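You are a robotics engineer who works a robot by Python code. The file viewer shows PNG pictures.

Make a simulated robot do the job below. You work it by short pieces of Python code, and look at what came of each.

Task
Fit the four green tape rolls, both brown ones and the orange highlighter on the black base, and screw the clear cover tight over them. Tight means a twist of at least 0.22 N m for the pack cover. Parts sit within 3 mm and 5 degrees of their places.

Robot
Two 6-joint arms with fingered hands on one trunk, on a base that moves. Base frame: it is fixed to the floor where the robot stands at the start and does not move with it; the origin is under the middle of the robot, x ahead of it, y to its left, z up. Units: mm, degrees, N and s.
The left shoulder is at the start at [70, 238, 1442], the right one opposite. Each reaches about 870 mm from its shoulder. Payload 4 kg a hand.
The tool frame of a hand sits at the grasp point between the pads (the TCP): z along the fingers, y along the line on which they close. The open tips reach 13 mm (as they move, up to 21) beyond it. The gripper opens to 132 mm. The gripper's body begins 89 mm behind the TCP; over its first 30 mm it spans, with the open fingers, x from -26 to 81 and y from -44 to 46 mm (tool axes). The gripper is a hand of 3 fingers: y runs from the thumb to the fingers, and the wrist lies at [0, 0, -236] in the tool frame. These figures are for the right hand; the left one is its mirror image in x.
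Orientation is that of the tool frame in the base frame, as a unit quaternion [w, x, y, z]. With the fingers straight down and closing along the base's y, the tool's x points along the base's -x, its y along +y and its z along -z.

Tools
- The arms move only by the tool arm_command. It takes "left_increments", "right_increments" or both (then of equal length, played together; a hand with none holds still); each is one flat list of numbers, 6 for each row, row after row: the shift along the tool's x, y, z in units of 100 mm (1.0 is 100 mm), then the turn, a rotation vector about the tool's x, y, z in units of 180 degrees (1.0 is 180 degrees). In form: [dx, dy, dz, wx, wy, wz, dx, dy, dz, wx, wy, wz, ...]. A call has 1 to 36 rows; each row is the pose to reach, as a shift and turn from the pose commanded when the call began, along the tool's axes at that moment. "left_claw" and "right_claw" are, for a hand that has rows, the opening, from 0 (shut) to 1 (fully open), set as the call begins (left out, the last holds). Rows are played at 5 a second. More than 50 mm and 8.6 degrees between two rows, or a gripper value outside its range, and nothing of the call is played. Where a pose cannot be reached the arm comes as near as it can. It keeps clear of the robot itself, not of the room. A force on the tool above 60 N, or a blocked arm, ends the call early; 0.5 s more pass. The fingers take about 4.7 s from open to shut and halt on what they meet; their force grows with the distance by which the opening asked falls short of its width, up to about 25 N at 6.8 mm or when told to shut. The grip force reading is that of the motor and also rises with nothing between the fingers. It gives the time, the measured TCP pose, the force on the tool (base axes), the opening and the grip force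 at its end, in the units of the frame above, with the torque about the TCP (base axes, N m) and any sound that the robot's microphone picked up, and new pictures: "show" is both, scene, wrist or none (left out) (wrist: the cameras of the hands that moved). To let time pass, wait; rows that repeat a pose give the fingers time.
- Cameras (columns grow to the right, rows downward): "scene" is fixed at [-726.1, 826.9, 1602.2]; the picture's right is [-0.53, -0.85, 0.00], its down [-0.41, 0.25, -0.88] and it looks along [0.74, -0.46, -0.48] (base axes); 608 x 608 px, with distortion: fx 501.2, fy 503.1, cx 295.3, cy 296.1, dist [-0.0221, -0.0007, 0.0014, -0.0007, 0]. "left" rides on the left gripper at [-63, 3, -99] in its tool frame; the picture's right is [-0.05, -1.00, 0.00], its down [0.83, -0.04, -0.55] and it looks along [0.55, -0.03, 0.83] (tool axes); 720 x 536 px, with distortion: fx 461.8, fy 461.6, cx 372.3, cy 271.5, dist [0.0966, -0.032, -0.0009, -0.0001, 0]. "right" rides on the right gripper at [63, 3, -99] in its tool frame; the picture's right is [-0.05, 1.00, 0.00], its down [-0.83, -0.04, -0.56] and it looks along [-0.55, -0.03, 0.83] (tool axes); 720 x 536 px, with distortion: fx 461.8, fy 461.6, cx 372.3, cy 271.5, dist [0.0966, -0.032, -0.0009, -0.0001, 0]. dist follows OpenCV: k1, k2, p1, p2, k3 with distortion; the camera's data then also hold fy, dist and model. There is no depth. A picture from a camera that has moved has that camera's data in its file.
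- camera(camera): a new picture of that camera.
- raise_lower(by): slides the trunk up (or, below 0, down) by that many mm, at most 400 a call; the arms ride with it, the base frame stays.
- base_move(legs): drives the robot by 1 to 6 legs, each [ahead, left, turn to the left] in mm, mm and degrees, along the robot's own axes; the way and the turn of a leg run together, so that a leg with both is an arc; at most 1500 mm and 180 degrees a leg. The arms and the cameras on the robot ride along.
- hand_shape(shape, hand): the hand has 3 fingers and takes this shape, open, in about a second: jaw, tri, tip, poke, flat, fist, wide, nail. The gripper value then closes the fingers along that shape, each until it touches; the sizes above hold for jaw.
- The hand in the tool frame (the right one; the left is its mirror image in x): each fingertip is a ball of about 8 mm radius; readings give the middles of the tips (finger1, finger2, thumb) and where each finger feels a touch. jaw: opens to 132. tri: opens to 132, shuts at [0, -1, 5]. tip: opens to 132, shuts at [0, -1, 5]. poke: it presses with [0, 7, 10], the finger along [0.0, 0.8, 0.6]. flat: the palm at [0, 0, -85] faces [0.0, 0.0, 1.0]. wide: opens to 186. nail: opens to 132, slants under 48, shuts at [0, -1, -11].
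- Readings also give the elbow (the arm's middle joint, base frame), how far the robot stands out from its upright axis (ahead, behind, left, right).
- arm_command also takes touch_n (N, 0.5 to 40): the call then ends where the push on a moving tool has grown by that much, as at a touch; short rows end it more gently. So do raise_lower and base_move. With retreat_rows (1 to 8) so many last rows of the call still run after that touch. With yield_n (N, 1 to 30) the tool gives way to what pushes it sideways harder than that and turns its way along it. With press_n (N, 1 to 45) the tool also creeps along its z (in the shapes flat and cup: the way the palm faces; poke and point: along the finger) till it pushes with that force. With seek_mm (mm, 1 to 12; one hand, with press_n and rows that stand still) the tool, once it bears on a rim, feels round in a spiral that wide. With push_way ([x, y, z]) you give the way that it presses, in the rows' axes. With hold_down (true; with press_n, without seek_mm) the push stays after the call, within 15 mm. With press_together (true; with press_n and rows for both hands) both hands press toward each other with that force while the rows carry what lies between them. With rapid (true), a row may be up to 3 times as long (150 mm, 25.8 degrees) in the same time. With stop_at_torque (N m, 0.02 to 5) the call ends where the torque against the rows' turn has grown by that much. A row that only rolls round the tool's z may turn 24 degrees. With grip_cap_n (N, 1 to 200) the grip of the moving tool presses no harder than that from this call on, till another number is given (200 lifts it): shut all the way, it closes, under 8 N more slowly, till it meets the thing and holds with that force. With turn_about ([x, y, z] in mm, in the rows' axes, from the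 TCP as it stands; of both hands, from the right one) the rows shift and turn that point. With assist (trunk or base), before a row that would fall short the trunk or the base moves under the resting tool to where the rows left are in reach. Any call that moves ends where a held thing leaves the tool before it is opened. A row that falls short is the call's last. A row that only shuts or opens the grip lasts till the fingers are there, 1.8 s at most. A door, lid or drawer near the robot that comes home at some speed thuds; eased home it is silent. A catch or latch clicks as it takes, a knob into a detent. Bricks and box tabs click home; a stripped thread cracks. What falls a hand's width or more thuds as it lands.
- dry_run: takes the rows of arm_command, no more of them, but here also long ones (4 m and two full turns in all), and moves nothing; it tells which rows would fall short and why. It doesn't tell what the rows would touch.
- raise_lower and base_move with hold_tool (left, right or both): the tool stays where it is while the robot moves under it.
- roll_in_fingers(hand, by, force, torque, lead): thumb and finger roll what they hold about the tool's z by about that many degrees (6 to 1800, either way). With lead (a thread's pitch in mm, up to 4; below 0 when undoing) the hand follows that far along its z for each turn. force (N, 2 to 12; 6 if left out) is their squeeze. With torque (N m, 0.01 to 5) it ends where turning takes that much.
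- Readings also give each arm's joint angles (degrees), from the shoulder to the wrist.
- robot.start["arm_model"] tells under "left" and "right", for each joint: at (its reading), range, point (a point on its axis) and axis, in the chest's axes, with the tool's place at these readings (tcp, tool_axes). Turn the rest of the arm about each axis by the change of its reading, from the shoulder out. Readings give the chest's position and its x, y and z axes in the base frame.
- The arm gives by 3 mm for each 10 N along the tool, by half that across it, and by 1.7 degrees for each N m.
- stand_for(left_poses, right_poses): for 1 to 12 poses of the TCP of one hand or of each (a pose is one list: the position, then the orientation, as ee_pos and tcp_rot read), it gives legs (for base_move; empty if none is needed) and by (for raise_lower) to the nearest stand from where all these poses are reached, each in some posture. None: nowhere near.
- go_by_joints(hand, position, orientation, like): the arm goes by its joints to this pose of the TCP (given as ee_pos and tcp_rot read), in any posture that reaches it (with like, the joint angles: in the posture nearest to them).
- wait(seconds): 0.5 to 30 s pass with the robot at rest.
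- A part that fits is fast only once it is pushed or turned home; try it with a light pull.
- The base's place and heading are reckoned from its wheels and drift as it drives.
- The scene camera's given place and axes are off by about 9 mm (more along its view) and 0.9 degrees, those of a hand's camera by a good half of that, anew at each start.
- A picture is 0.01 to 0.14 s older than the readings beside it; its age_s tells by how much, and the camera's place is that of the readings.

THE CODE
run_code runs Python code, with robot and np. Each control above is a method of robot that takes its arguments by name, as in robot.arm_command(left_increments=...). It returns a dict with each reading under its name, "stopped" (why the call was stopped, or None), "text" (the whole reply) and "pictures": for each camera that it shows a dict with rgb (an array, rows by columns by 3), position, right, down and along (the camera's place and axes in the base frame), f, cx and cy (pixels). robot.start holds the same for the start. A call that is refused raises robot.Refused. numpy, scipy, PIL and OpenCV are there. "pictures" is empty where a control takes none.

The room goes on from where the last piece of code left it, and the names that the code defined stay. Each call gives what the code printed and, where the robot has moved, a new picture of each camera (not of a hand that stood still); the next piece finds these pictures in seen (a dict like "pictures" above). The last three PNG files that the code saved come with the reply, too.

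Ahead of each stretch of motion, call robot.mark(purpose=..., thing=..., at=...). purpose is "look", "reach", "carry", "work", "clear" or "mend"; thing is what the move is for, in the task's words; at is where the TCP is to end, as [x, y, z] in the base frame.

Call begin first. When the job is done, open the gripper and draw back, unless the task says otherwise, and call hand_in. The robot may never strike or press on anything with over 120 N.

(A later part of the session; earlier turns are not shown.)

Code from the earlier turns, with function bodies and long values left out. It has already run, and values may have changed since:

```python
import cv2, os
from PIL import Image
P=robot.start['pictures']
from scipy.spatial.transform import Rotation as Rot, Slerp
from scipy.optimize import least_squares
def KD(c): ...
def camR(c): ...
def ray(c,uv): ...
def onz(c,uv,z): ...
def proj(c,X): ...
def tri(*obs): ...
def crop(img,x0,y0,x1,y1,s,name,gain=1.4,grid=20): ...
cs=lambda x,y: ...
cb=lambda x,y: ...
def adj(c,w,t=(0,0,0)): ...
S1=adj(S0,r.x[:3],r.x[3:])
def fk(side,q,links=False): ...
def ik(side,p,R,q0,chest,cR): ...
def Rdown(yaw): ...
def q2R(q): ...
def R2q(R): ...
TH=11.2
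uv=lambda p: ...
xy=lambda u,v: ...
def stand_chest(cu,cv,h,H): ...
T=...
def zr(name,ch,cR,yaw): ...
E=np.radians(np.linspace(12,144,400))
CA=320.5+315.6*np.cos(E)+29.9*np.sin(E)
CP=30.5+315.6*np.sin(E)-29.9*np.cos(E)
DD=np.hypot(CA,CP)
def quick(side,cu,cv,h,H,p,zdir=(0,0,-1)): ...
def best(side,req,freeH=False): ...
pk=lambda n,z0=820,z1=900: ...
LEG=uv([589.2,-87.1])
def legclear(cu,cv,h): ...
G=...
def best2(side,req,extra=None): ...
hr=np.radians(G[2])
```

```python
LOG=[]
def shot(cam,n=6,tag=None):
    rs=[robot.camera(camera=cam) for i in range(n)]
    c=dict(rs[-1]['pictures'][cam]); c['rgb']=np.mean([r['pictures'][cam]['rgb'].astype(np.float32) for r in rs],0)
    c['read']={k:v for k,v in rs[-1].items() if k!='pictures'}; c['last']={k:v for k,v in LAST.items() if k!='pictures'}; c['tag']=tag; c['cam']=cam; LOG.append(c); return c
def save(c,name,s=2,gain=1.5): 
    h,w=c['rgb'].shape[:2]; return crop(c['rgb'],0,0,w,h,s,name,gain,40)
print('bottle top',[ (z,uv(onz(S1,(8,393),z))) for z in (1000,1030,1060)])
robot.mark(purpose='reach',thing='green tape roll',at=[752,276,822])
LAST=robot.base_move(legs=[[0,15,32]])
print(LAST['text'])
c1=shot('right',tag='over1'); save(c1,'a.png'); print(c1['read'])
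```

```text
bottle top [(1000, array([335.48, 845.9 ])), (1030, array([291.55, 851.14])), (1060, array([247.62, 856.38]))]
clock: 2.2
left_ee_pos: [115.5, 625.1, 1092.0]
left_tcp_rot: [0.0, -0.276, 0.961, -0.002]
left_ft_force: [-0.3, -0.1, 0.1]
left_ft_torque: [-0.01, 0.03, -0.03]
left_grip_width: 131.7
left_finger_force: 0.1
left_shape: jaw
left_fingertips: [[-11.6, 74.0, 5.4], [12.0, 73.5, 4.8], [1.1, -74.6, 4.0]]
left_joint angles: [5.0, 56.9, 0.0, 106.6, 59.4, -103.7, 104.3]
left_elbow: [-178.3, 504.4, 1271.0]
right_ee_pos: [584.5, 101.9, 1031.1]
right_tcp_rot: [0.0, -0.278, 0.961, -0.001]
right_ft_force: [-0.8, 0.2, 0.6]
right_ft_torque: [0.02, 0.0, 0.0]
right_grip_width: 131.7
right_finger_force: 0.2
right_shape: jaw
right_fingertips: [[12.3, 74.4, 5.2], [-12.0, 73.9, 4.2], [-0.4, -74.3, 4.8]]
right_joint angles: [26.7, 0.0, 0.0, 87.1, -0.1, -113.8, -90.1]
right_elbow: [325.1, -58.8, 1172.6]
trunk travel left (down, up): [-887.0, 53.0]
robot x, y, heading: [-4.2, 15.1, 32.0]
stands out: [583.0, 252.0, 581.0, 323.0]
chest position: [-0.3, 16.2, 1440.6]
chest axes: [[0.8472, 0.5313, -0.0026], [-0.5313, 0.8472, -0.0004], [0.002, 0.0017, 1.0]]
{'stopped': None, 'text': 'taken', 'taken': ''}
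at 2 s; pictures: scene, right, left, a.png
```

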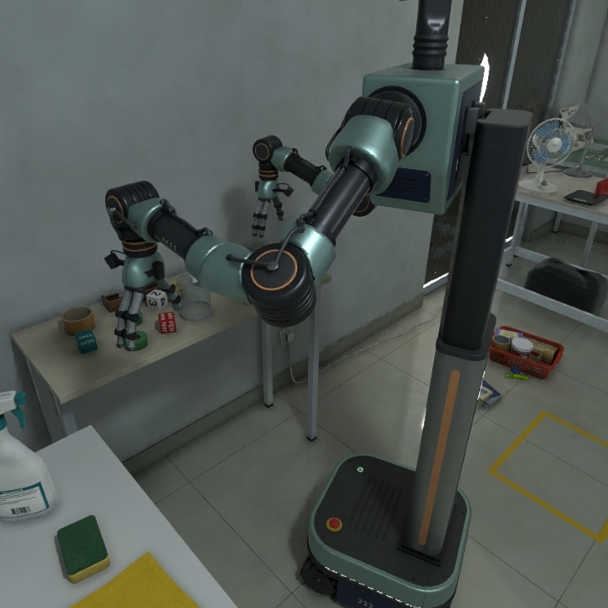

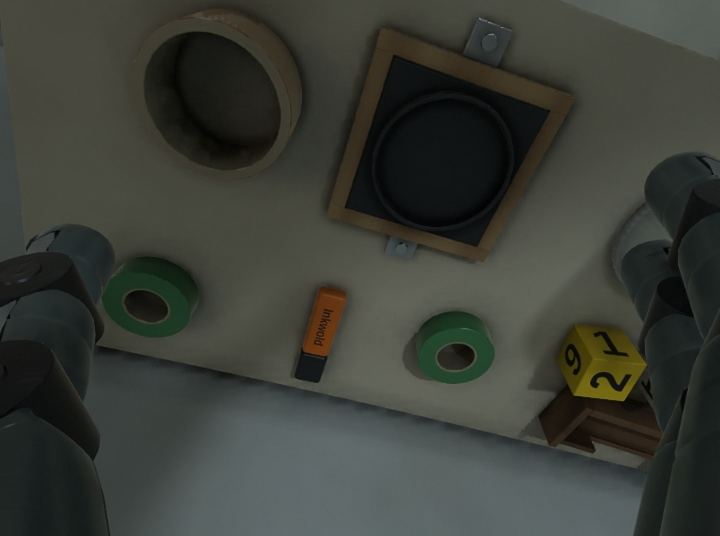

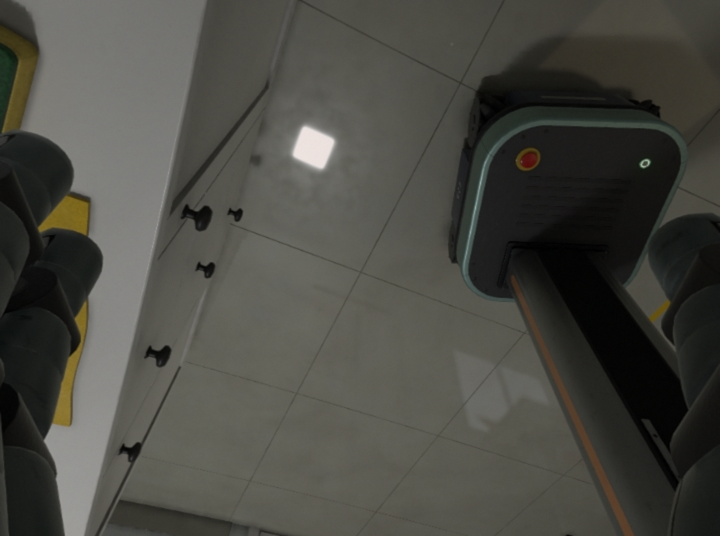

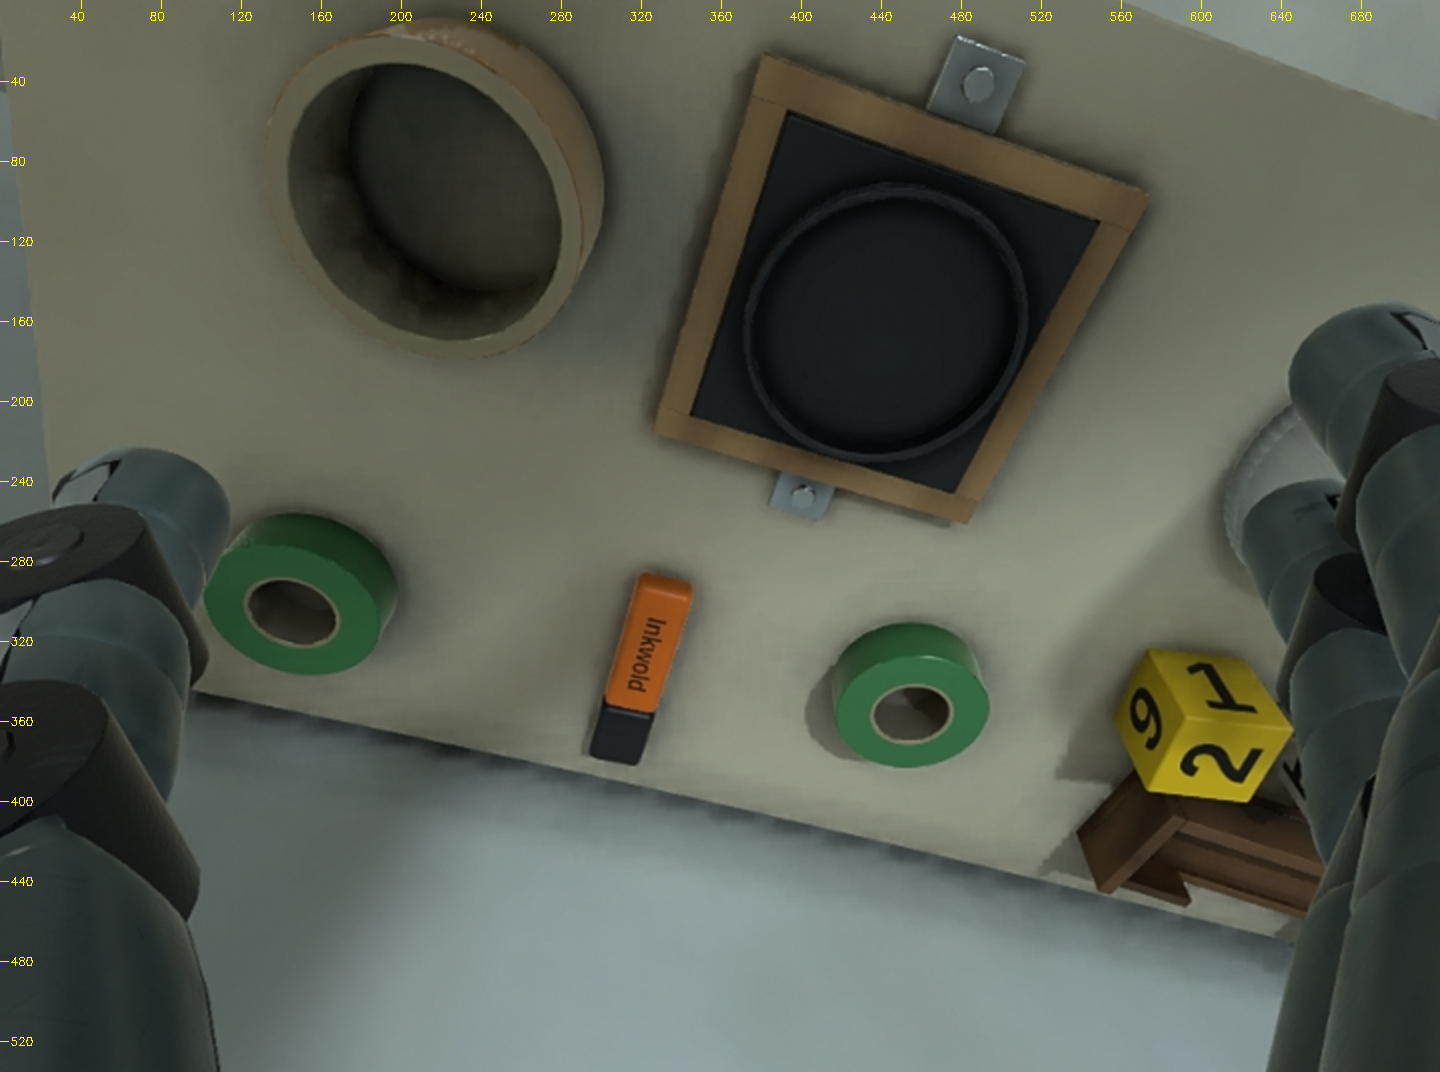

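```python
from scipy.ndimage import map_coordinates, gaussian_filter1d
def circ(c,r,z,a): return np.c_[c[0]+r*np.cos(a),c[1]+r*np.sin(a),np.full(len(a),z)]
def fitc(Pts):
    Pts=np.array(Pts)[:,:2];A=np.c_[2*Pts,np.ones(len(Pts))];s=np.linalg.lstsq(A,(Pts**2).sum(1),rcond=None)[0]
    x0=np.r_[s[:2],np.sqrt(s[2]+s[0]**2+s[1]**2)]
    r=least_squares(lambda x:np.hypot(*(Pts-x[:2]).T)-x[2],x0,loss='cauchy',f_scale=.2); return r.x,r.fun
def chan(c,kind):
    a=c['rgb'].astype(np.float32)+4
    if kind=='green': return np.log(a[...,1])-np.log(a[...,0])
    if kind=='red': return np.log(a[...,0])-np.log(a[...,2])
    if kind=='R': return a[...,0]/60
    return a.mean(2)/60
def edges(c,X,Xo,kind,sign,w=4,thr=.01,sm=3):
    I=chan(c,kind);p=proj(c,X);t=np.gradient(p,axis=0);t/=np.linalg.norm(t,axis=1)[:,None]
    n=np.c_[-t[:,1],t[:,0]];n*=np.sign(((proj(c,Xo)-p)*n).sum(1))[:,None]
    s=np.arange(-w,w+.01,.25);v=0
    for k in (-1,0,1):
        Q=p[:,None]+n[:,None]*s[None,:,None]+k*t[:,None]
        v=v+map_coordinates(I,[Q[...,1],Q[...,0]],order=1,mode='nearest')/3
    g=gaussian_filter1d(v,sm,axis=1,order=1)*4; g=g*sign if sign else np.abs(g)
    i=g.argmax(1);ok=(i>1)&(i<len(s)-2)&(g.max(1)>thr)&(p[:,0]>w)&(p[:,0]<I.shape[1]-w)&(p[:,1]>w)&(p[:,1]<I.shape[0]-w)
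    i=np.clip(i,1,len(s)-2);k=np.arange(len(i));a,b,d=g[k,i-1],g[k,i],g[k,i+1]
    off=s[i]+.25*np.clip((a-d)/(2*(a-2*b+d)-1e-12),-1,1)
    return (p+n*off[:,None])[ok]
def findc(c,x,z,kind,sign,ws=(6,3,2),a0=0,a1=360,thr=.01,mask=None):
    a=np.radians(np.linspace(a0,a1,120,endpoint=False));x=np.array(x,float)
    for w in ws:
        e=edges(c,circ(x,x[2],z,a),circ(x,x[2]+1,z,a),kind,sign,w,thr)
        if mask is not None: e=e[mask(e)]
        x,res=fitc(onz(c,e,z))
    k=np.abs(res)<max(.3,3*np.median(np.abs(res)))
    return x,e[k],(int(k.sum()),round(float(res[k].std()),2))
h2=lambda L:(np.array(L,float)+.5)/2-.5
def init(c,L,z): return fitc(onz(c,h2(L),z))[0]
OBS={}
def meas(c,name,x0,z,kind,sign,**k):
    x,e,q=findc(c,x0,z,kind,sign,**k);OBS[(c['tag'],name)]=(c,e);print(name,z,x,q);return x
meas(c1,'g1h',init(c1,[(248,605),(293,580),(337,615),(295,643)],823),823,'R',1,ws=(3,2))
meas(c1,'g2h',init(c1,[(873,714),(912,686),(951,712),(911,741)],823),823,'R',1,ws=(3,2))
print('g2 outer',init(c1,[(834,710),(910,767),(989,708),(910,658),(860,752),(965,748)],823))
print('g1 outer',init(c1,[(204,600),(310,674),(379,630),(280,546),(240,652)],823))
meas(c1,'b1i',init(c1,[(288,170),(400,63),(562,230),(460,341)],848),848,'L',1)
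print('b1 outer',init(c1,[(265,160),(460,358),(581,230),(395,36)],848))
print('b1 inner bottom',init(c1,[(349,140),(370,210),(420,268),(490,293),(362,85)],798))
print('neck out',init(c1,[(743,325),(900,182),(1027,312),(875,462)],818),'in',init(c1,[(752,325),(900,197),(1016,312),(875,454)],818))
print('frame in',onz(c1,h2([(788,110),(1100,222),(953,494),(690,414)]),806))
print('frame out',onz(c1,h2([(762,57),(1149,198),(968,523),(654,430)]),806))
print('pen',onz(c1,h2([(637,585),(692,596),(639,766),(589,757)]),812))
crop(c1['rgb'],320,10,590,270,5,'a.png',3.5)
crop(c1['rgb'],270,270,510,400,6,'b.png',1.8)
```

```text
g1h 823 [828.86  25.6   16.42] (113, 0.15)
g2h 823 [752.62 281.85  16.36] (102, 0.12)
g2 outer [752.58 282.63  33.62]
g1 outer [829.16  26.02  33.65]
b1i 848 [637.88  26.9   37.99] (114, 0.11)
b1 outer [637.9   26.94  43.97]
b1 inner bottom [637.08  28.45  39.93]
neck out [612.14 173.08  49.16] in [612.2  172.8   45.79]
frame in [[568.01 108.88 806.  ]
 [547.37 217.8  806.  ]
 [656.37 238.54 806.  ]
 [676.32 129.42 806.  ]]
frame out [[559.51  94.59 806.  ]
 [534.17 226.57 806.  ]
 [664.67 252.16 806.  ]
 [689.2  120.35 806.  ]]
pen [[755.66 145.17 812.  ]
 [749.49 168.25 812.  ]
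 [854.22 193.24 812.  ]
 [860.23 169.4  812.  ]]
at 2 s; pictures: a.png, b.png
```

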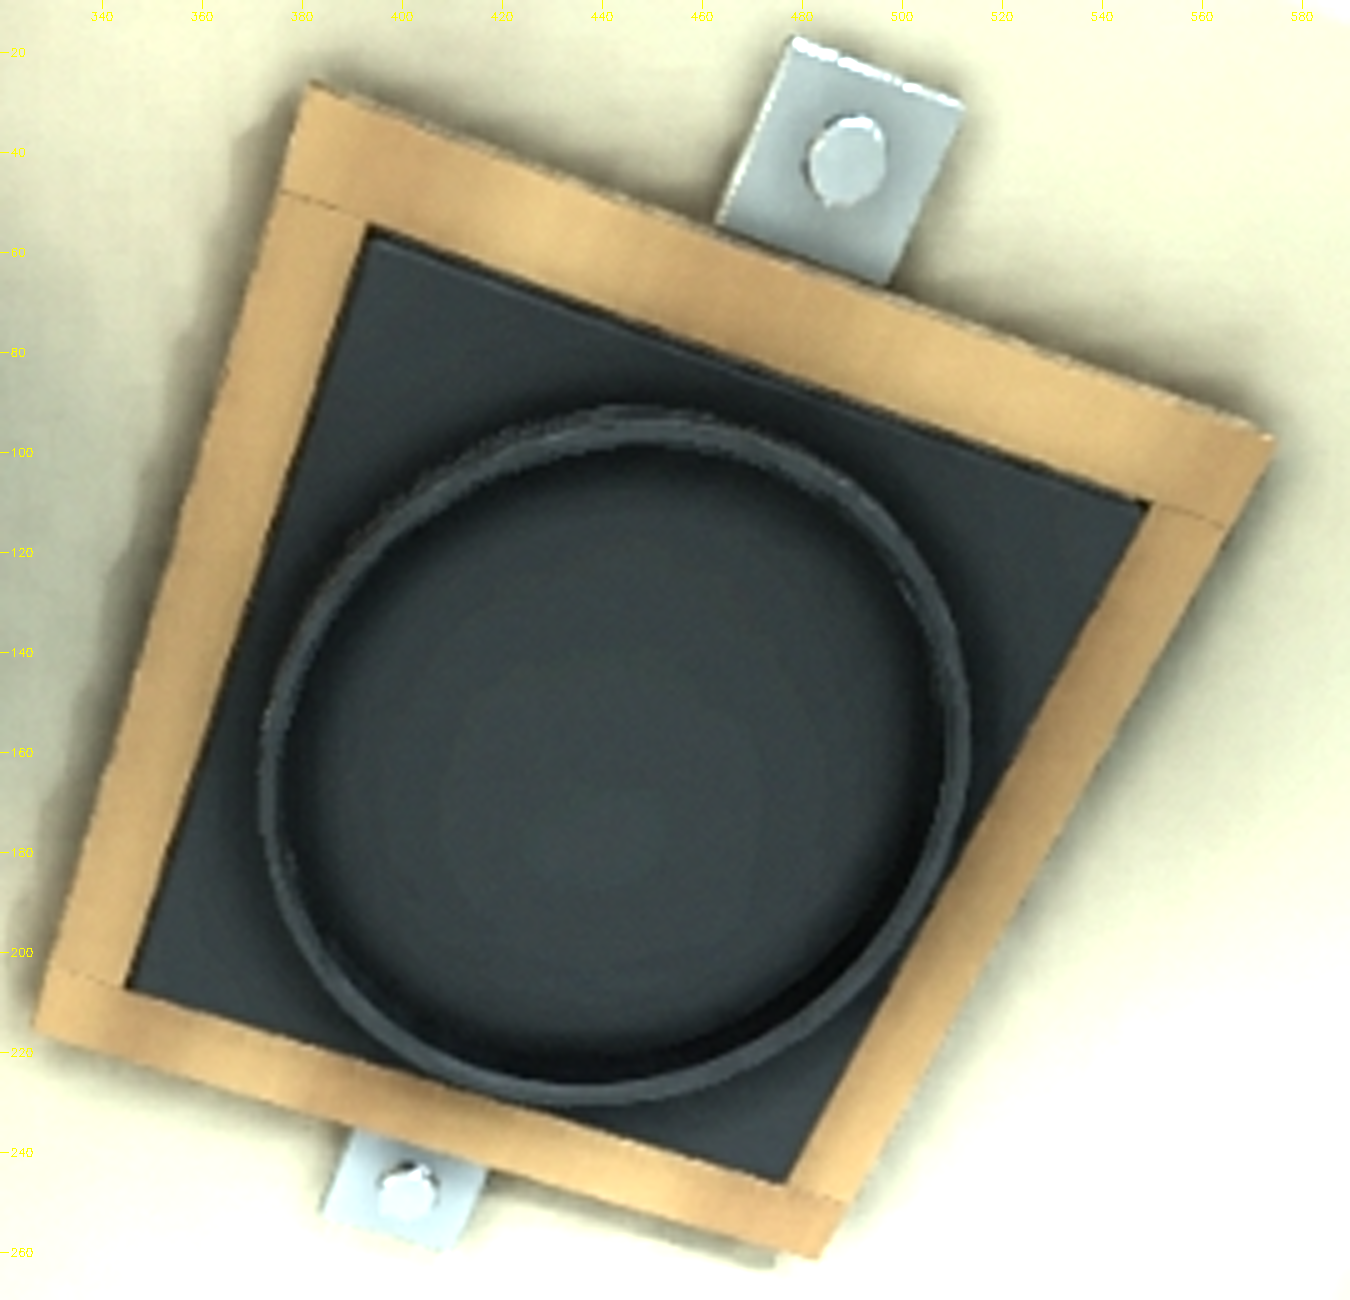

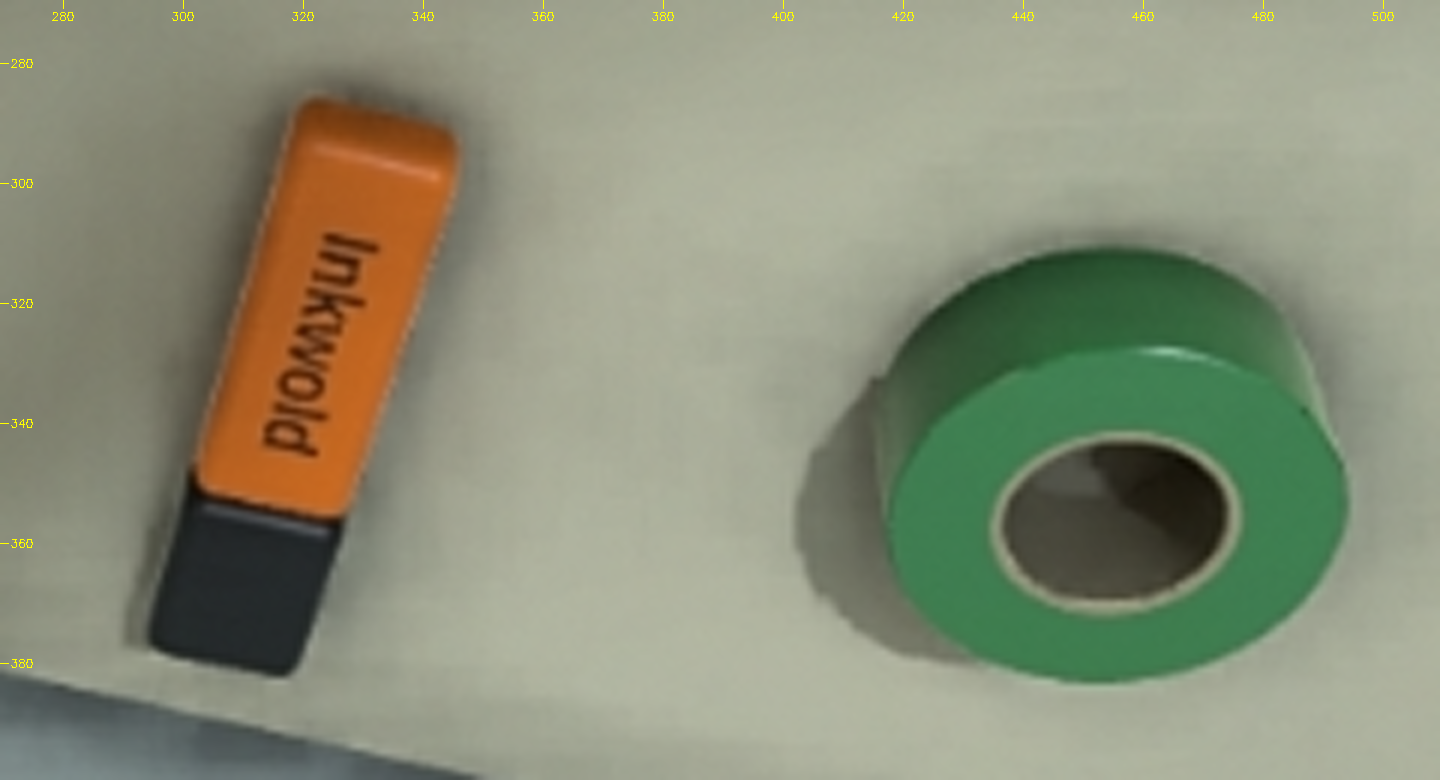

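```python
def pose(side,r=None):
    r=r or LAST; return np.array(r[side+'_ee_pos'],float),q2R(r[side+'_tcp_rot'])
def sph(c,X,rad=8,n=60):
    d=X-c['position'];L=np.linalg.norm(d);d/=L;e1=np.cross(d,[0,0,1.]);e1/=np.linalg.norm(e1);e2=np.cross(d,e1);a=np.linspace(0,2*np.pi,n)
    s=rad/L;return proj(c,c['position']+L*(np.sqrt(1-s*s)*d+s*(np.cos(a)[:,None]*e1+np.sin(a)[:,None]*e2)))
def overlay(c,curves,name,box=None,s=2,gain=1.6,dots=()):
    h,w=c['rgb'].shape[:2];x0,y0,x1,y1=box or (0,0,w,h)
    a=crop(c['rgb'],x0,y0,x1,y1,s,name,gain,20 if s>2 else 40)
    cols=[(255,0,0),(0,255,255),(255,0,255),(255,255,0),(0,120,255)]
    for i,p in enumerate(curves):
        q=((np.array(p)-[x0,y0]+.5)*s-.5);q=q[(np.abs(q)<1e4).all(1)]
        for k in q: cv2.circle(a,(int(k[0]*16),int(k[1]*16)),14,cols[i%5],-1,cv2.LINE_AA,4)
    Image.fromarray(a).save(name);return a
l1=shot('left',tag='l1')
out=[]
for c,side in ((c1,'right'),(l1,'left')):
    p,R=pose(side);tips=np.array(LAST[side+'_fingertips'])@R.T+p
    print(R.T@(c['position']-p),R.T@camR(c))
    cv=[sph(c,t) for t in tips]
    out.append(np.hstack([overlay(c,cv,'a.png',(0,110,160,340),4,2.4),overlay(c,cv,'a.png',(560,110,720,340),4,2.4)]))
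Image.fromarray(out[0]).save('a.png');Image.fromarray(out[1]).save('b.png')
```

```text
[ 62.1    4.57 -97.87] [[-0.06 -0.83 -0.55]
 [ 1.   -0.05 -0.03]
 [ 0.   -0.56  0.83]]
[-61.39   4.19 -98.58] [[-0.05  0.83  0.55]
 [-1.   -0.05 -0.03]
 [ 0.   -0.55  0.83]]
at 2 s; pictures: a.png, b.png
```

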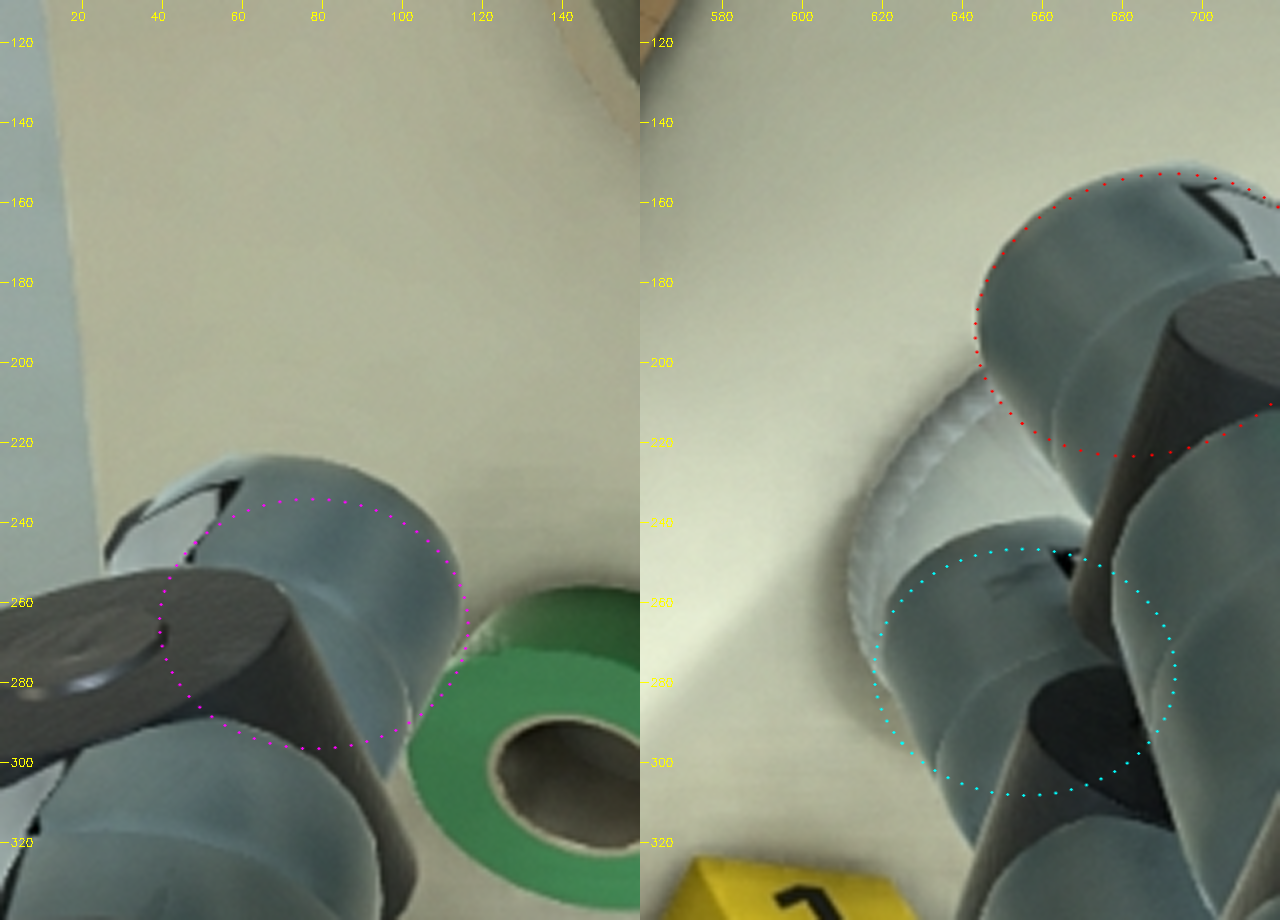

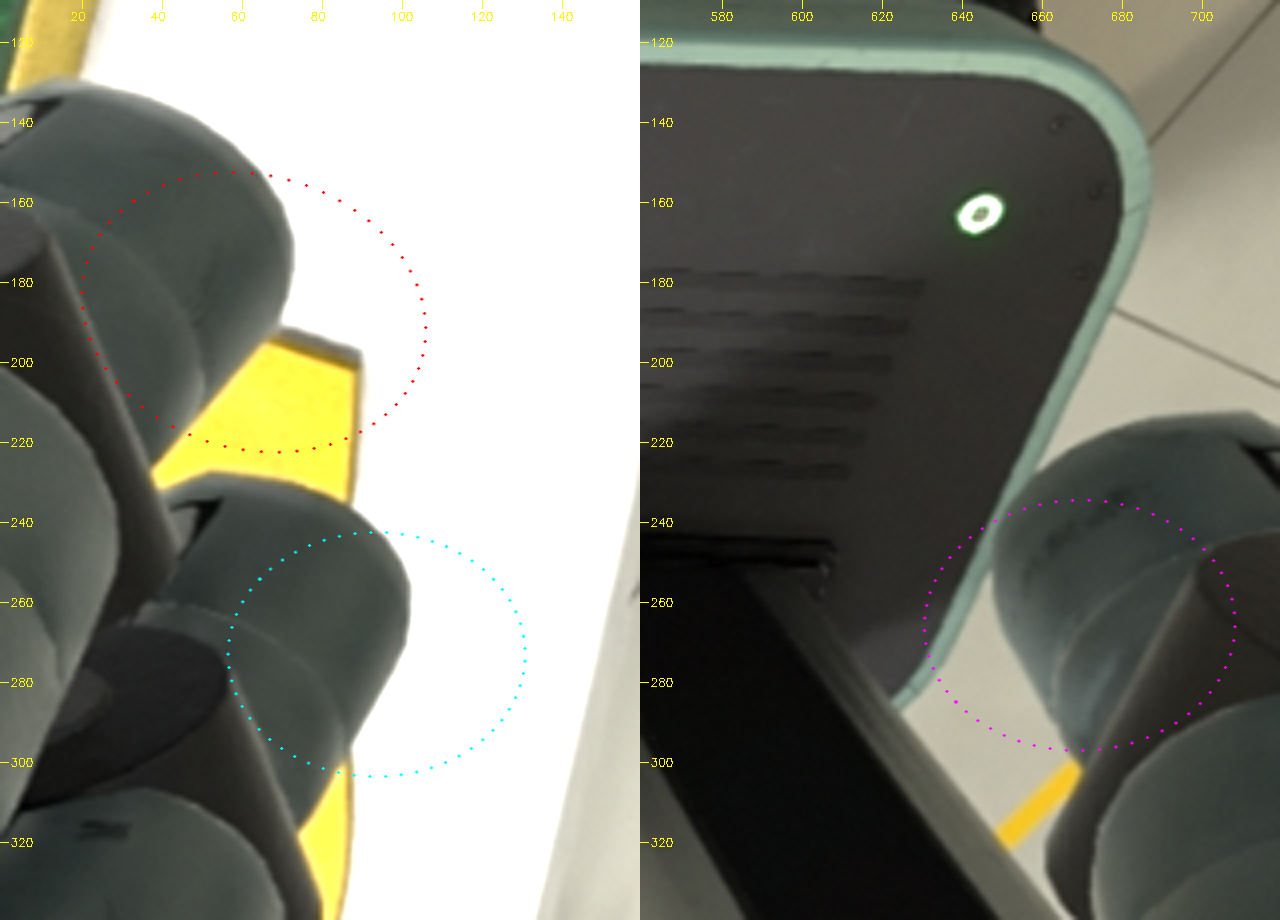

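```python
for st in [(195,150,21,1441),(200,150,25,1441),(200,130,25,1441)]:
    print(st,{n+str(z):round(float(quick('right',*st,(*T[n],z))[0]),1) for n,z in pk('g1')+pk('g2')+pk('base',830,940)})
def leg_to(cu,cv,h):
    x,y,th=LAST['robot x, y, heading'];d=xy(cu,cv)-[x,y];dt=np.radians(h+TH-th);t=np.radians(th)
    loc=np.array([np.cos(t)*d[0]+np.sin(t)*d[1],-np.sin(t)*d[0]+np.cos(t)*d[1]])
    if abs(dt)>1e-3:
        V=np.array([[np.sin(dt),-(1-np.cos(dt))],[1-np.cos(dt),np.sin(dt)]])/dt;loc=np.linalg.solve(V,loc)
    return [float(loc[0]),float(loc[1]),float(np.degrees(dt))]
lg=leg_to(200,140,25);print(lg)
LAST=robot.base_move(legs=[lg]);print(LAST['text'])
c2=shot('right',tag='over2');p,R=pose('right');print(R.T@(c2['position']-p),c2['position'],robot.camera(camera='right')['pictures']['right']['position'])
```

```text
(195, 150, 21, 1441) {'g1820': 6.6, 'g1900': 14.5, 'g2820': 6.9, 'g2900': 22.5, 'base830': 23.6, 'base940': 9.6}
(200, 150, 25, 1441) {'g1820': 10.7, 'g1900': 12.3, 'g2820': 12.4, 'g2900': 22.5, 'base830': 22.1, 'base940': 11.1}
(200, 130, 25, 1441) {'g1820': 11.7, 'g1900': 13.1, 'g2820': 10.5, 'g2900': 23.1, 'base830': 23.3, 'base940': 9.9}
[233.77897686902244, 36.29089668234234, 4.200000000000003]
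clock: 4.7
left_ee_pos: [236.0, 791.6, 1092.3]
left_tcp_rot: [-0.001, -0.314, 0.949, -0.002]
left_ft_force: [-0.2, 0.2, 0.6]
left_ft_torque: [-0.03, -0.03, 0.0]
left_grip_width: 131.7
left_finger_force: 0.1
left_shape: jaw
left_fingertips: [[-11.6, 74.0, 5.4], [12.0, 73.5, 4.8], [1.1, -74.6, 4.0]]
left_joint angles: [4.8, 57.1, 0.0, 106.7, 59.5, -103.6, 104.4]
left_elbow: [-43.4, 648.0, 1273.1]
right_ee_pos: [745.1, 307.1, 1031.4]
right_tcp_rot: [-0.001, -0.314, 0.949, -0.001]
right_ft_force: [-0.1, -1.0, -0.5]
right_ft_torque: [0.0, 0.0, 0.0]
right_grip_width: 131.7
right_finger_force: 0.1
right_shape: jaw
right_fingertips: [[12.3, 74.4, 5.2], [-12.0, 73.9, 4.2], [-0.4, -74.3, 4.8]]
right_joint angles: [26.7, 0.0, 0.0, 87.2, -0.1, -113.8, -90.1]
right_elbow: [501.2, 125.0, 1169.5]
trunk travel left (down, up): [-887.0, 53.0]
robot x, y, heading: [166.1, 169.9, 36.7]
stands out: [583.0, 247.0, 582.0, 323.0]
chest position: [167.8, 175.8, 1441.2]
chest axes: [[0.803, 0.596, -0.0029], [-0.596, 0.803, -0.001], [0.0018, 0.0025, 1.0]]
[ 63.55   4.56 -96.75] [ 691.5  273.1 1128.3] [ 691.5  273.1 1128.3]
at 5 s; pictures: scene, right, left
```

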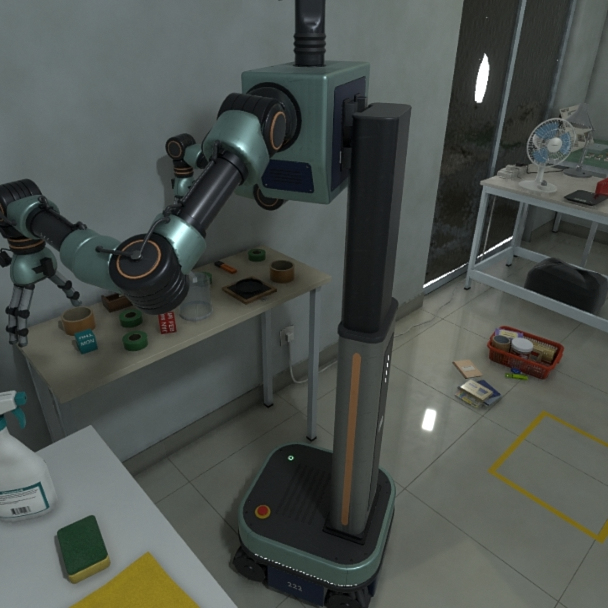

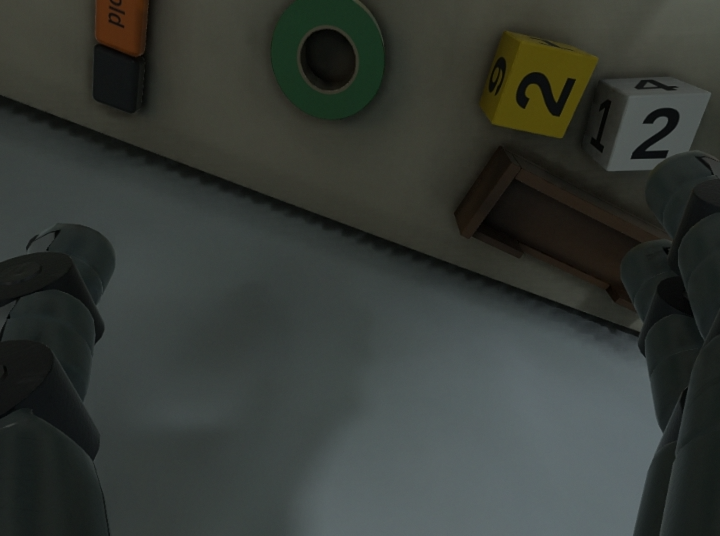

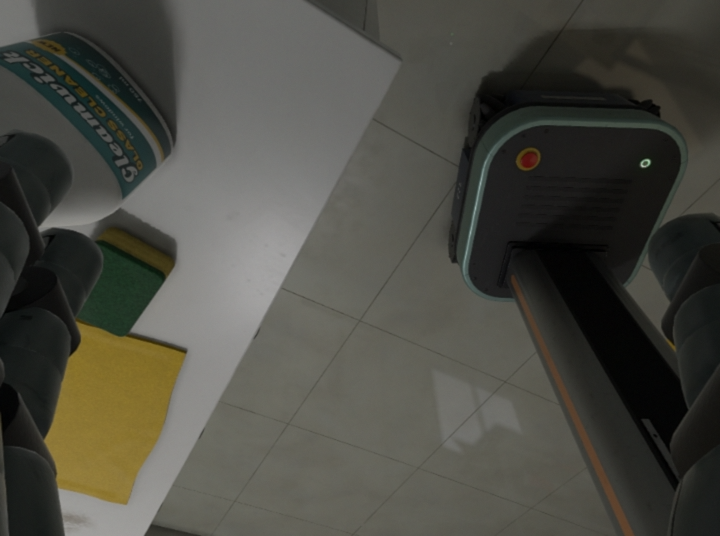

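```python
CMD={}
def sync(side): CMD[side]=pose(side)
def path(p0,R0,wps,v=40,w=7.5,rad=25,ease=True):
    Ps=[np.array(p0,float)]+[np.array(a[0],float) for a in wps];Rs=Rot.from_matrix([R0]+[a[1] for a in wps])
    cost=[max(np.linalg.norm(Ps[i+1]-Ps[i])/v,np.degrees((Rs[i].inv()*Rs[i+1]).magnitude())/w,1e-3) for i in range(len(wps))]
    t=np.r_[0,np.cumsum(cost)];L=t[-1];ramp=min(2.,L) if ease else 0;n=max(1,int(np.ceil(L+ramp)))
    tt=np.linspace(0,n,400);vel=np.minimum(1,np.minimum(tt,n-tt)/max(ramp,1e-6))+1e-9;s=np.cumsum(vel);s=(s-s[0])/(s[-1]-s[0])*L
    ss=np.clip(np.interp(np.arange(1,n+1),tt,s),0,L);Ps=np.array(Ps);sl=Slerp(t,Rs);out=[]
    for x in ss:
        h=min(rad/v,x,L-x);xs=np.linspace(x-h,x+h,9)
        out.append((np.array([np.interp(xs,t,Ps[:,k]).mean() for k in range(3)]),sl(x).as_matrix()))
    return out
def rows(side,poses):
    p0,R0=CMD[side];o=[]
    for p,R in poses: o+=list(R0.T@(p-p0)/100)+list(Rot.from_matrix(R0.T@R).as_rotvec()/np.pi)
    return [float(x) for x in o]
def rep(side):
    r=LAST;p,R=pose(side)
    print(side,'t',r['clock'],'stop',r['stopped'],'pos',p,'err',p-CMD[side][0],'rot',np.degrees(Rot.from_matrix(R@CMD[side][1].T).as_rotvec()),'F',r[side+'_ft_force'],'T',r[side+'_ft_torque'],'w',r[side+'_grip_width'],'gf',r[side+'_finger_force'],'tips',r[side+'_fingertips'],'q',r[side+'_joint angles'],'chest',r['chest position'])
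    for ln in r['text'].split('\n'):
        k=ln.split(':')[0]
        if k not in robot.start: print('  >',ln)
def play(side,poses,claw=None,**kw):
    global LAST
    a={side+'_increments':rows(side,poses)}
    if claw is not None: a[side+'_claw']=float(claw)
    LAST=robot.arm_command(**a,**kw);CMD[side]=poses[-1];rep(side)
    if LAST['stopped']: sync(side)
    return LAST
def go(side,wps,claw=None,v=40,w=7.5,rad=25,dry=False,**kw):
    ps=path(*CMD[side],wps,v,w,rad)
    if dry: print(len(ps),robot.dry_run(**{side+'_increments':rows(side,ps)})['text']);return
    return play(side,ps,claw,**kw)
sync('right');sync('left')
x=meas(c2,'g2h',np.r_[onz(c2,(328,59),823)[:2],16.4],823,'R',1,ws=(4,2))
RR=Rdown(36.5)
go('right',[((x[0],x[1],875),RR)],dry=True)
robot.mark(purpose='reach',thing='green tape roll',at=[x[0],x[1],828])
go('right',[((x[0],x[1],875),RR)],claw=92/132,v=30)
c3=shot('right',tag='pre_g2');p,R=pose('right');print(R.T@(c3['position']-p))
x=meas(c3,'g2h',x,823,'R',1,ws=(10,4,2))
```

```text
g2h 823 [749.49 278.3   16.51] (120, 0.09)
6 every row is in reach
right fingertips at the last pose, as now bent (base frame): [[695.0, 329.0, 870.0], [714.0, 344.0, 870.0], [793.0, 217.0, 871.0]]
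right t 7.4 stop None pos [748.2 277.1 875.7] err [-1.29 -1.2   0.7 ] rot [-0.14  0.07  0.12] F [0.2, -0.6, 0.3] T [0.0, -0.03, 0.01] w 89.9 gf 0.2 tips [[12.1, 53.0, 5.0], [-11.9, 54.2, 5.1], [-0.4, -55.1, 4.4]] q [21.2, 3.2, 0.0, 66.7, 2.9, -88.0, -91.3] chest [167.6, 175.4, 1441.0]
  > right joints allow a turn about the tool's z of: [260.0, -80.0]
[ 61.65   3.76 -98.95]
g2h 823 [752.09 279.08  16.77] (119, 0.09)
at 7 s; pictures: scene, right
```

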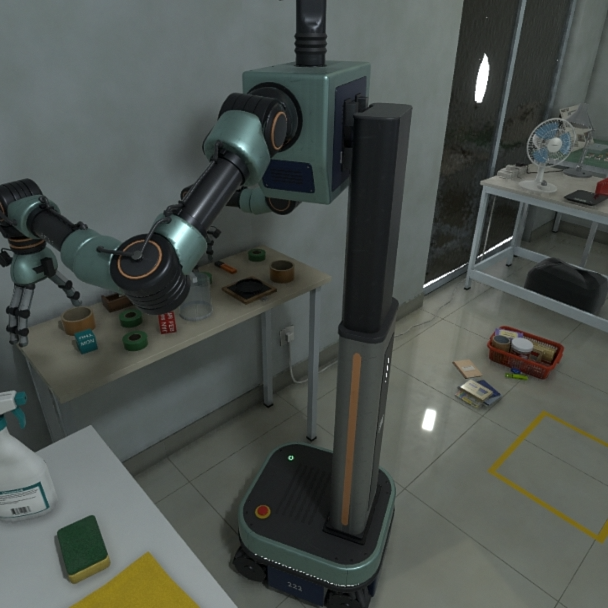

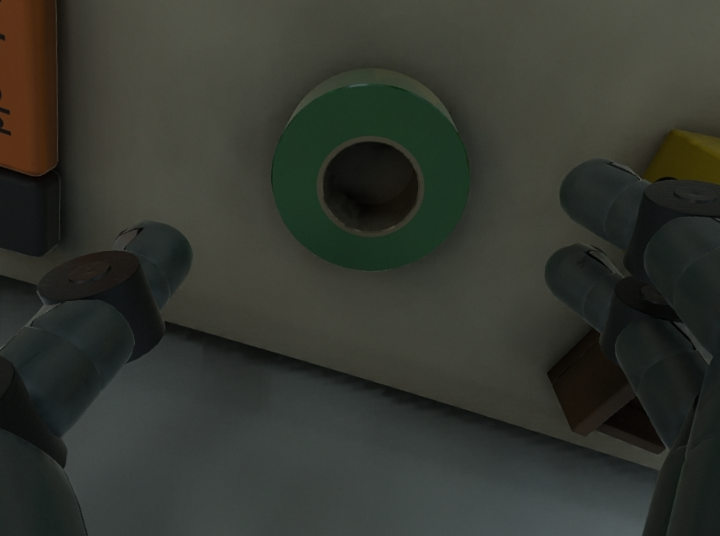

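```python
def mount_from(c,side,r):
    p,R=pose(side,r);return R.T@(c['position']-p),R.T@camR(c)
MT={}
def remount():
    for side in ('left','right'):
        L=[mount_from(c,side,c['last']) for c in LOG if c['cam']==side]+[mount_from(P[side],side,robot.start)]
        Rm=Rot.from_matrix([l[1] for l in L]).mean()
        print(side,np.array([l[0] for l in L]).T,np.degrees((Rm.inv()*Rot.from_matrix([l[1] for l in L])).as_rotvec()).T)
        MT[side]=(np.array([63. if side=='right' else -63.,3,-99]),Rm.as_matrix())
remount()
def withpose(c,p,R):
    t,Rm=MT[c['cam']];d=dict(c);Rc=R@Rm;d.update(position=p+R@t,right=Rc[:,0],down=Rc[:,1],along=Rc[:,2]);return d
def bytcp(c): return withpose(c,*pose(c['cam'],c['last']))
for z in (823,828):
  for c,x0,aa in ((c1,(752.6,282),(-40,120)),(c2,(749,278),(-90,130)),(c3,(751,278.5),(-50,120))):
    cc=bytcp(c)
    x=meas(cc,'g2h',(*x0,16.4),z,'R',1,ws=(6,3,2))
    meas(cc,'g2c',(*x[:2],18.5),z,'green',1,ws=(3,2))
    meas(cc,'g2o',(*x[:2],33.5),z,'green',-1,ws=(4,3,2),a0=aa[0],a1=aa[1])
for z in (798,801,804): meas(bytcp(c3),'g2b',(750,277,33.3),z,'green',-1,ws=(8,3,2),a0=175,a1=255,thr=.003)
crop(c3['rgb'],250,50,490,290,5,'a.png',2.6)
```

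```text
left [[-61.39 -63.8 ]
 [  4.19   2.6 ]
 [-98.58 -97.63]] [[-0.01  0.01]
 [-0.02  0.02]
 [-0.09  0.09]]
right [[ 62.1   63.55  61.65  61.4 ]
 [  4.57   4.56   3.76   3.3 ]
 [-97.87 -96.75 -98.95 -98.48]] [[ 0.01 -0.04  0.03  0.  ]
 [-0.07 -0.01  0.02  0.07]
 [ 0.19 -0.07 -0.07 -0.05]]
g2h 823 [752.98 281.39  16.42] (107, 0.14)
g2c 823 [753.36 281.64  19.11] (120, 0.09)
g2o 823 [752.93 281.28  33.93] (120, 0.1)
g2h 823 [750.93 277.46  16.63] (120, 0.09)
g2c 823 [751.12 277.53  18.86] (120, 0.03)
g2o 823 [750.8  277.67  34.36] (120, 0.1)
g2h 823 [751.56 277.72  16.78] (119, 0.09)
g2c 823 [751.81 277.89  18.98] (120, 0.02)
g2o 823 [751.39 277.76  34.43] (120, 0.03)
g2h 828 [749.34 277.96  16.15] (109, 0.14)
g2c 828 [749.72 278.21  18.8 ] (120, 0.09)
g2o 828 [749.3  277.86  33.38] (120, 0.1)
g2h 828 [749.99 277.38  16.36] (120, 0.09)
g2c 828 [750.17 277.44  18.55] (120, 0.03)
g2o 828 [749.86 277.58  33.81] (120, 0.1)
g2h 828 [749.73 276.55  16.23] (119, 0.09)
g2c 828 [749.97 276.72  18.36] (120, 0.02)
g2o 828 [749.56 276.59  33.3 ] (120, 0.03)
g2b 798 [749.51 274.21  30.38] (118, 0.14)
g2b 801 [748.7  273.72  29.95] (117, 0.14)
g2b 804 [746.96 272.75  28.58] (120, 0.15)
at 7 s; pictures: a.png
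```

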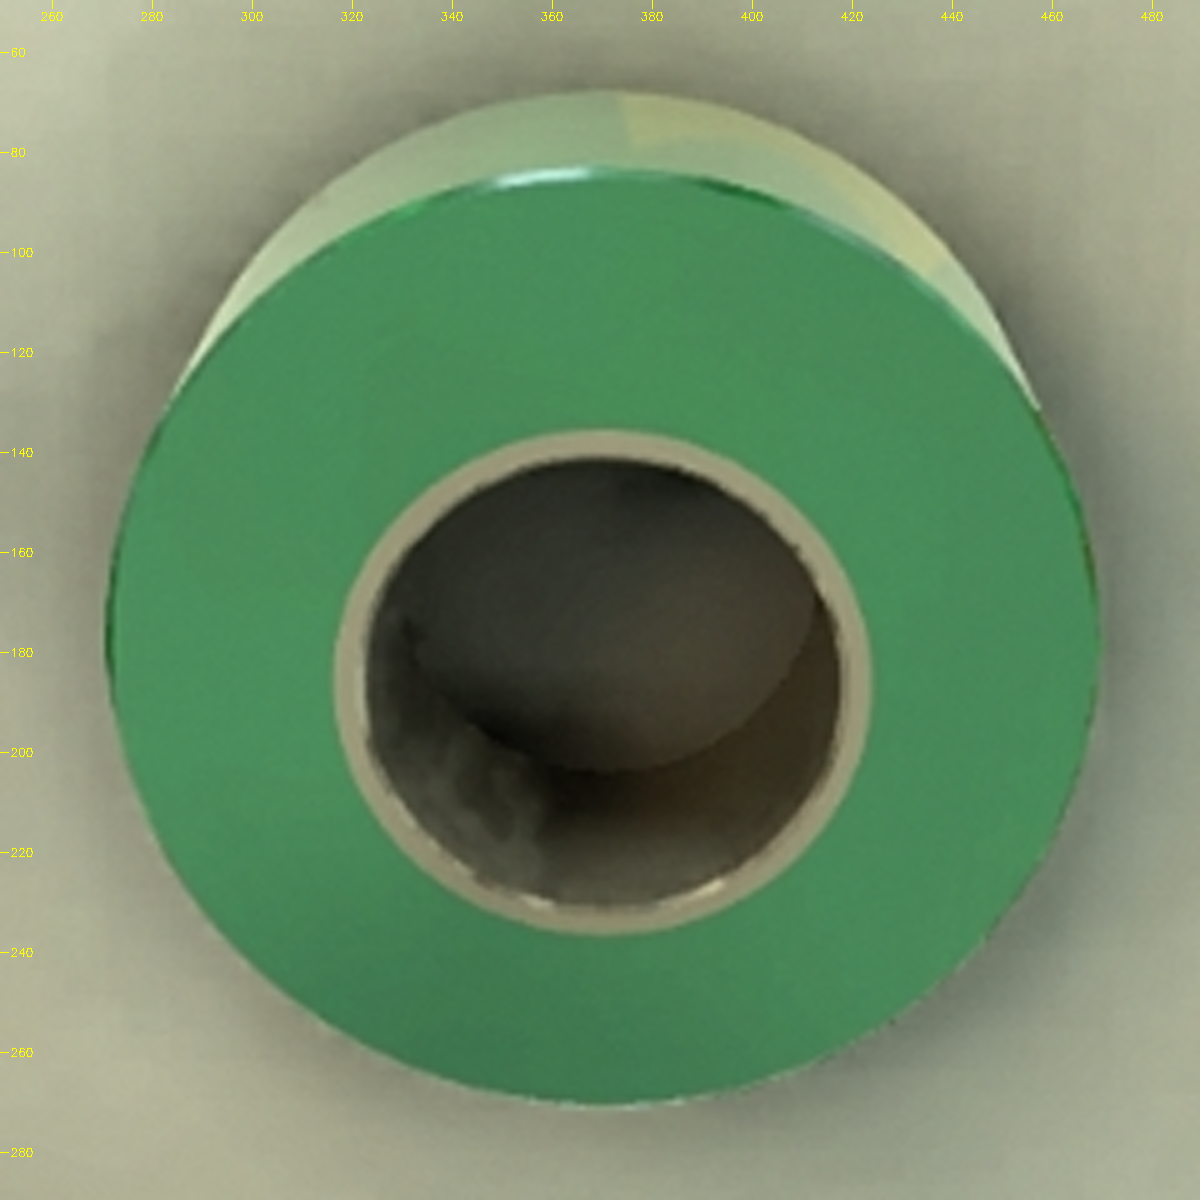

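```python
cc=bytcp(c1)
for z in (800,802,804): print(z,np.hypot(*(onz(cc,(452,310.5),z)[:2]-[750.0,278.5])))
def rel(side,d): return CMD[side][0]+np.array(d,float)
go('right',[(rel('right',(1.7,-.3,-48.7)),RR)],v=20)
c4=shot('right',tag='at_g2')
x=meas(bytcp(c4),'g2c',(750,277,18.4),827,'green',1,ws=(6,3,2))
play('right',[CMD['right']],claw=0,grip_cap_n=12)
c5=shot('right',tag='grip_g2')
x=meas(bytcp(c5),'g2c',x,827,'green',1,ws=(8,3,2))
```

```text
800 30.9580983165376
802 32.57631645377169
804 34.19756101200551
right t 8.6 stop None pos [749.9 277.7 827.8] err [-1.29 -0.3   1.5 ] rot [-0.18  0.18  0.12] F [0.3, 0.9, -0.2] T [0.04, 0.02, 0.02] w 89.9 gf 0.1 tips [[12.1, 53.0, 5.0], [-11.9, 54.2, 5.1], [-0.4, -55.1, 4.4]] q [24.1, 3.0, 0.0, 53.5, 2.7, -77.7, -91.8] chest [167.8, 175.5, 1441.0]
  > right joints allow a turn about the tool's z of: [260.0, -80.0]
g2c 827 [749.42 277.41  18.36] (120, 0.02)
right t 10.7 stop None pos [749.4 277.6 827.7] err [-1.79 -0.4   1.4 ] rot [-0.14  0.07  0.12] F [0.7, -0.7, -0.9] T [0.01, 0.01, -0.02] w 60.6 gf 12.3 tips [[11.9, 35.8, 4.6], [-12.5, 36.2, 5.0], [0.6, -40.6, 3.5]] q [24.0, 2.9, 0.0, 53.6, 2.7, -77.7, -91.8] chest [167.8, 175.4, 1441.0]
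  > left_mean force: [0.07, -0.04, 0.01]
  > right_mean force: [-0.1, -0.02, 0.18]
  > right_touch: [[9.9, 30.2, 4.8], [-10.0, 32.5, 4.4], [-0.1, -35.2, 4.7]]
  > right joints allow a turn about the tool's z of: [260.0, -80.0]
g2c 827 [750.65 275.41  18.4 ] (120, 0.02)
at 11 s; pictures: scene, right
```

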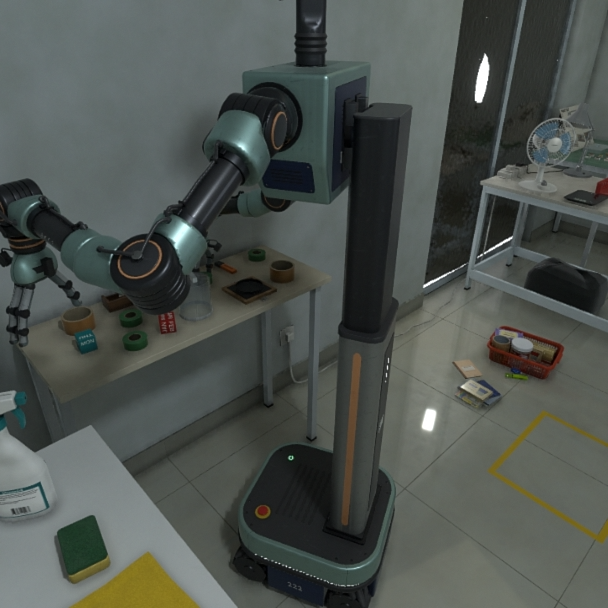

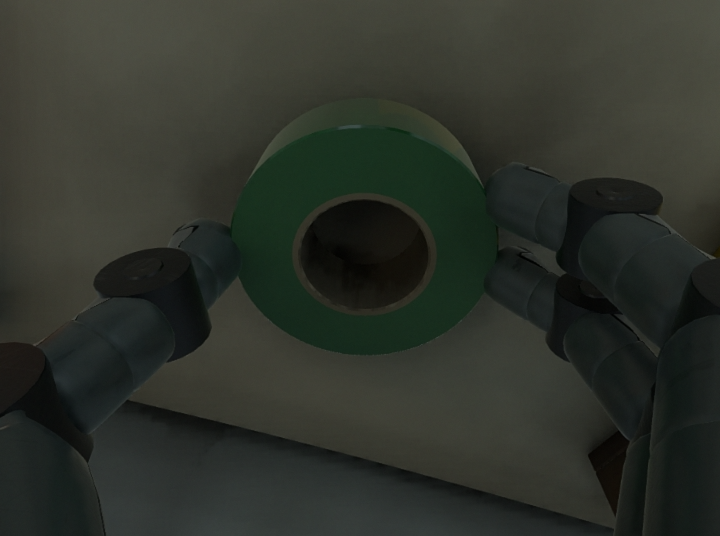

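```python
robot.mark(purpose='carry',thing='green tape roll',at=[610,173,835])
p=CMD['right'][0]
go('right',[((p[0],p[1],872),RR),((611,173,868),RR)],v=30)
c6=shot('right',n=10,tag='hov1');save(c6,'a.png',gain=3)
```

```text
right t 13.2 stop None pos [609.1 171.2 868.7] err [-1.9 -1.8  0.7] rot [-0.14  0.07  0.12] F [-0.3, -0.2, -0.3] T [0.0, -0.01, 0.01] w 60.4 gf 11.8 tips [[12.0, 34.6, 5.7], [-12.5, 36.2, 5.0], [0.6, -40.6, 3.5]] q [-11.1, 5.9, 0.0, 103.5, 5.7, -92.3, -88.7] chest [167.2, 175.6, 1441.1]
  > right_touch: [[8.7, 30.2, 4.9], [-10.5, 31.8, 5.3], [0.1, -34.4, 4.0]]
  > right joints allow a turn about the tool's z of: [260.0, -80.0]
at 13 s; pictures: scene, right, a.png
```

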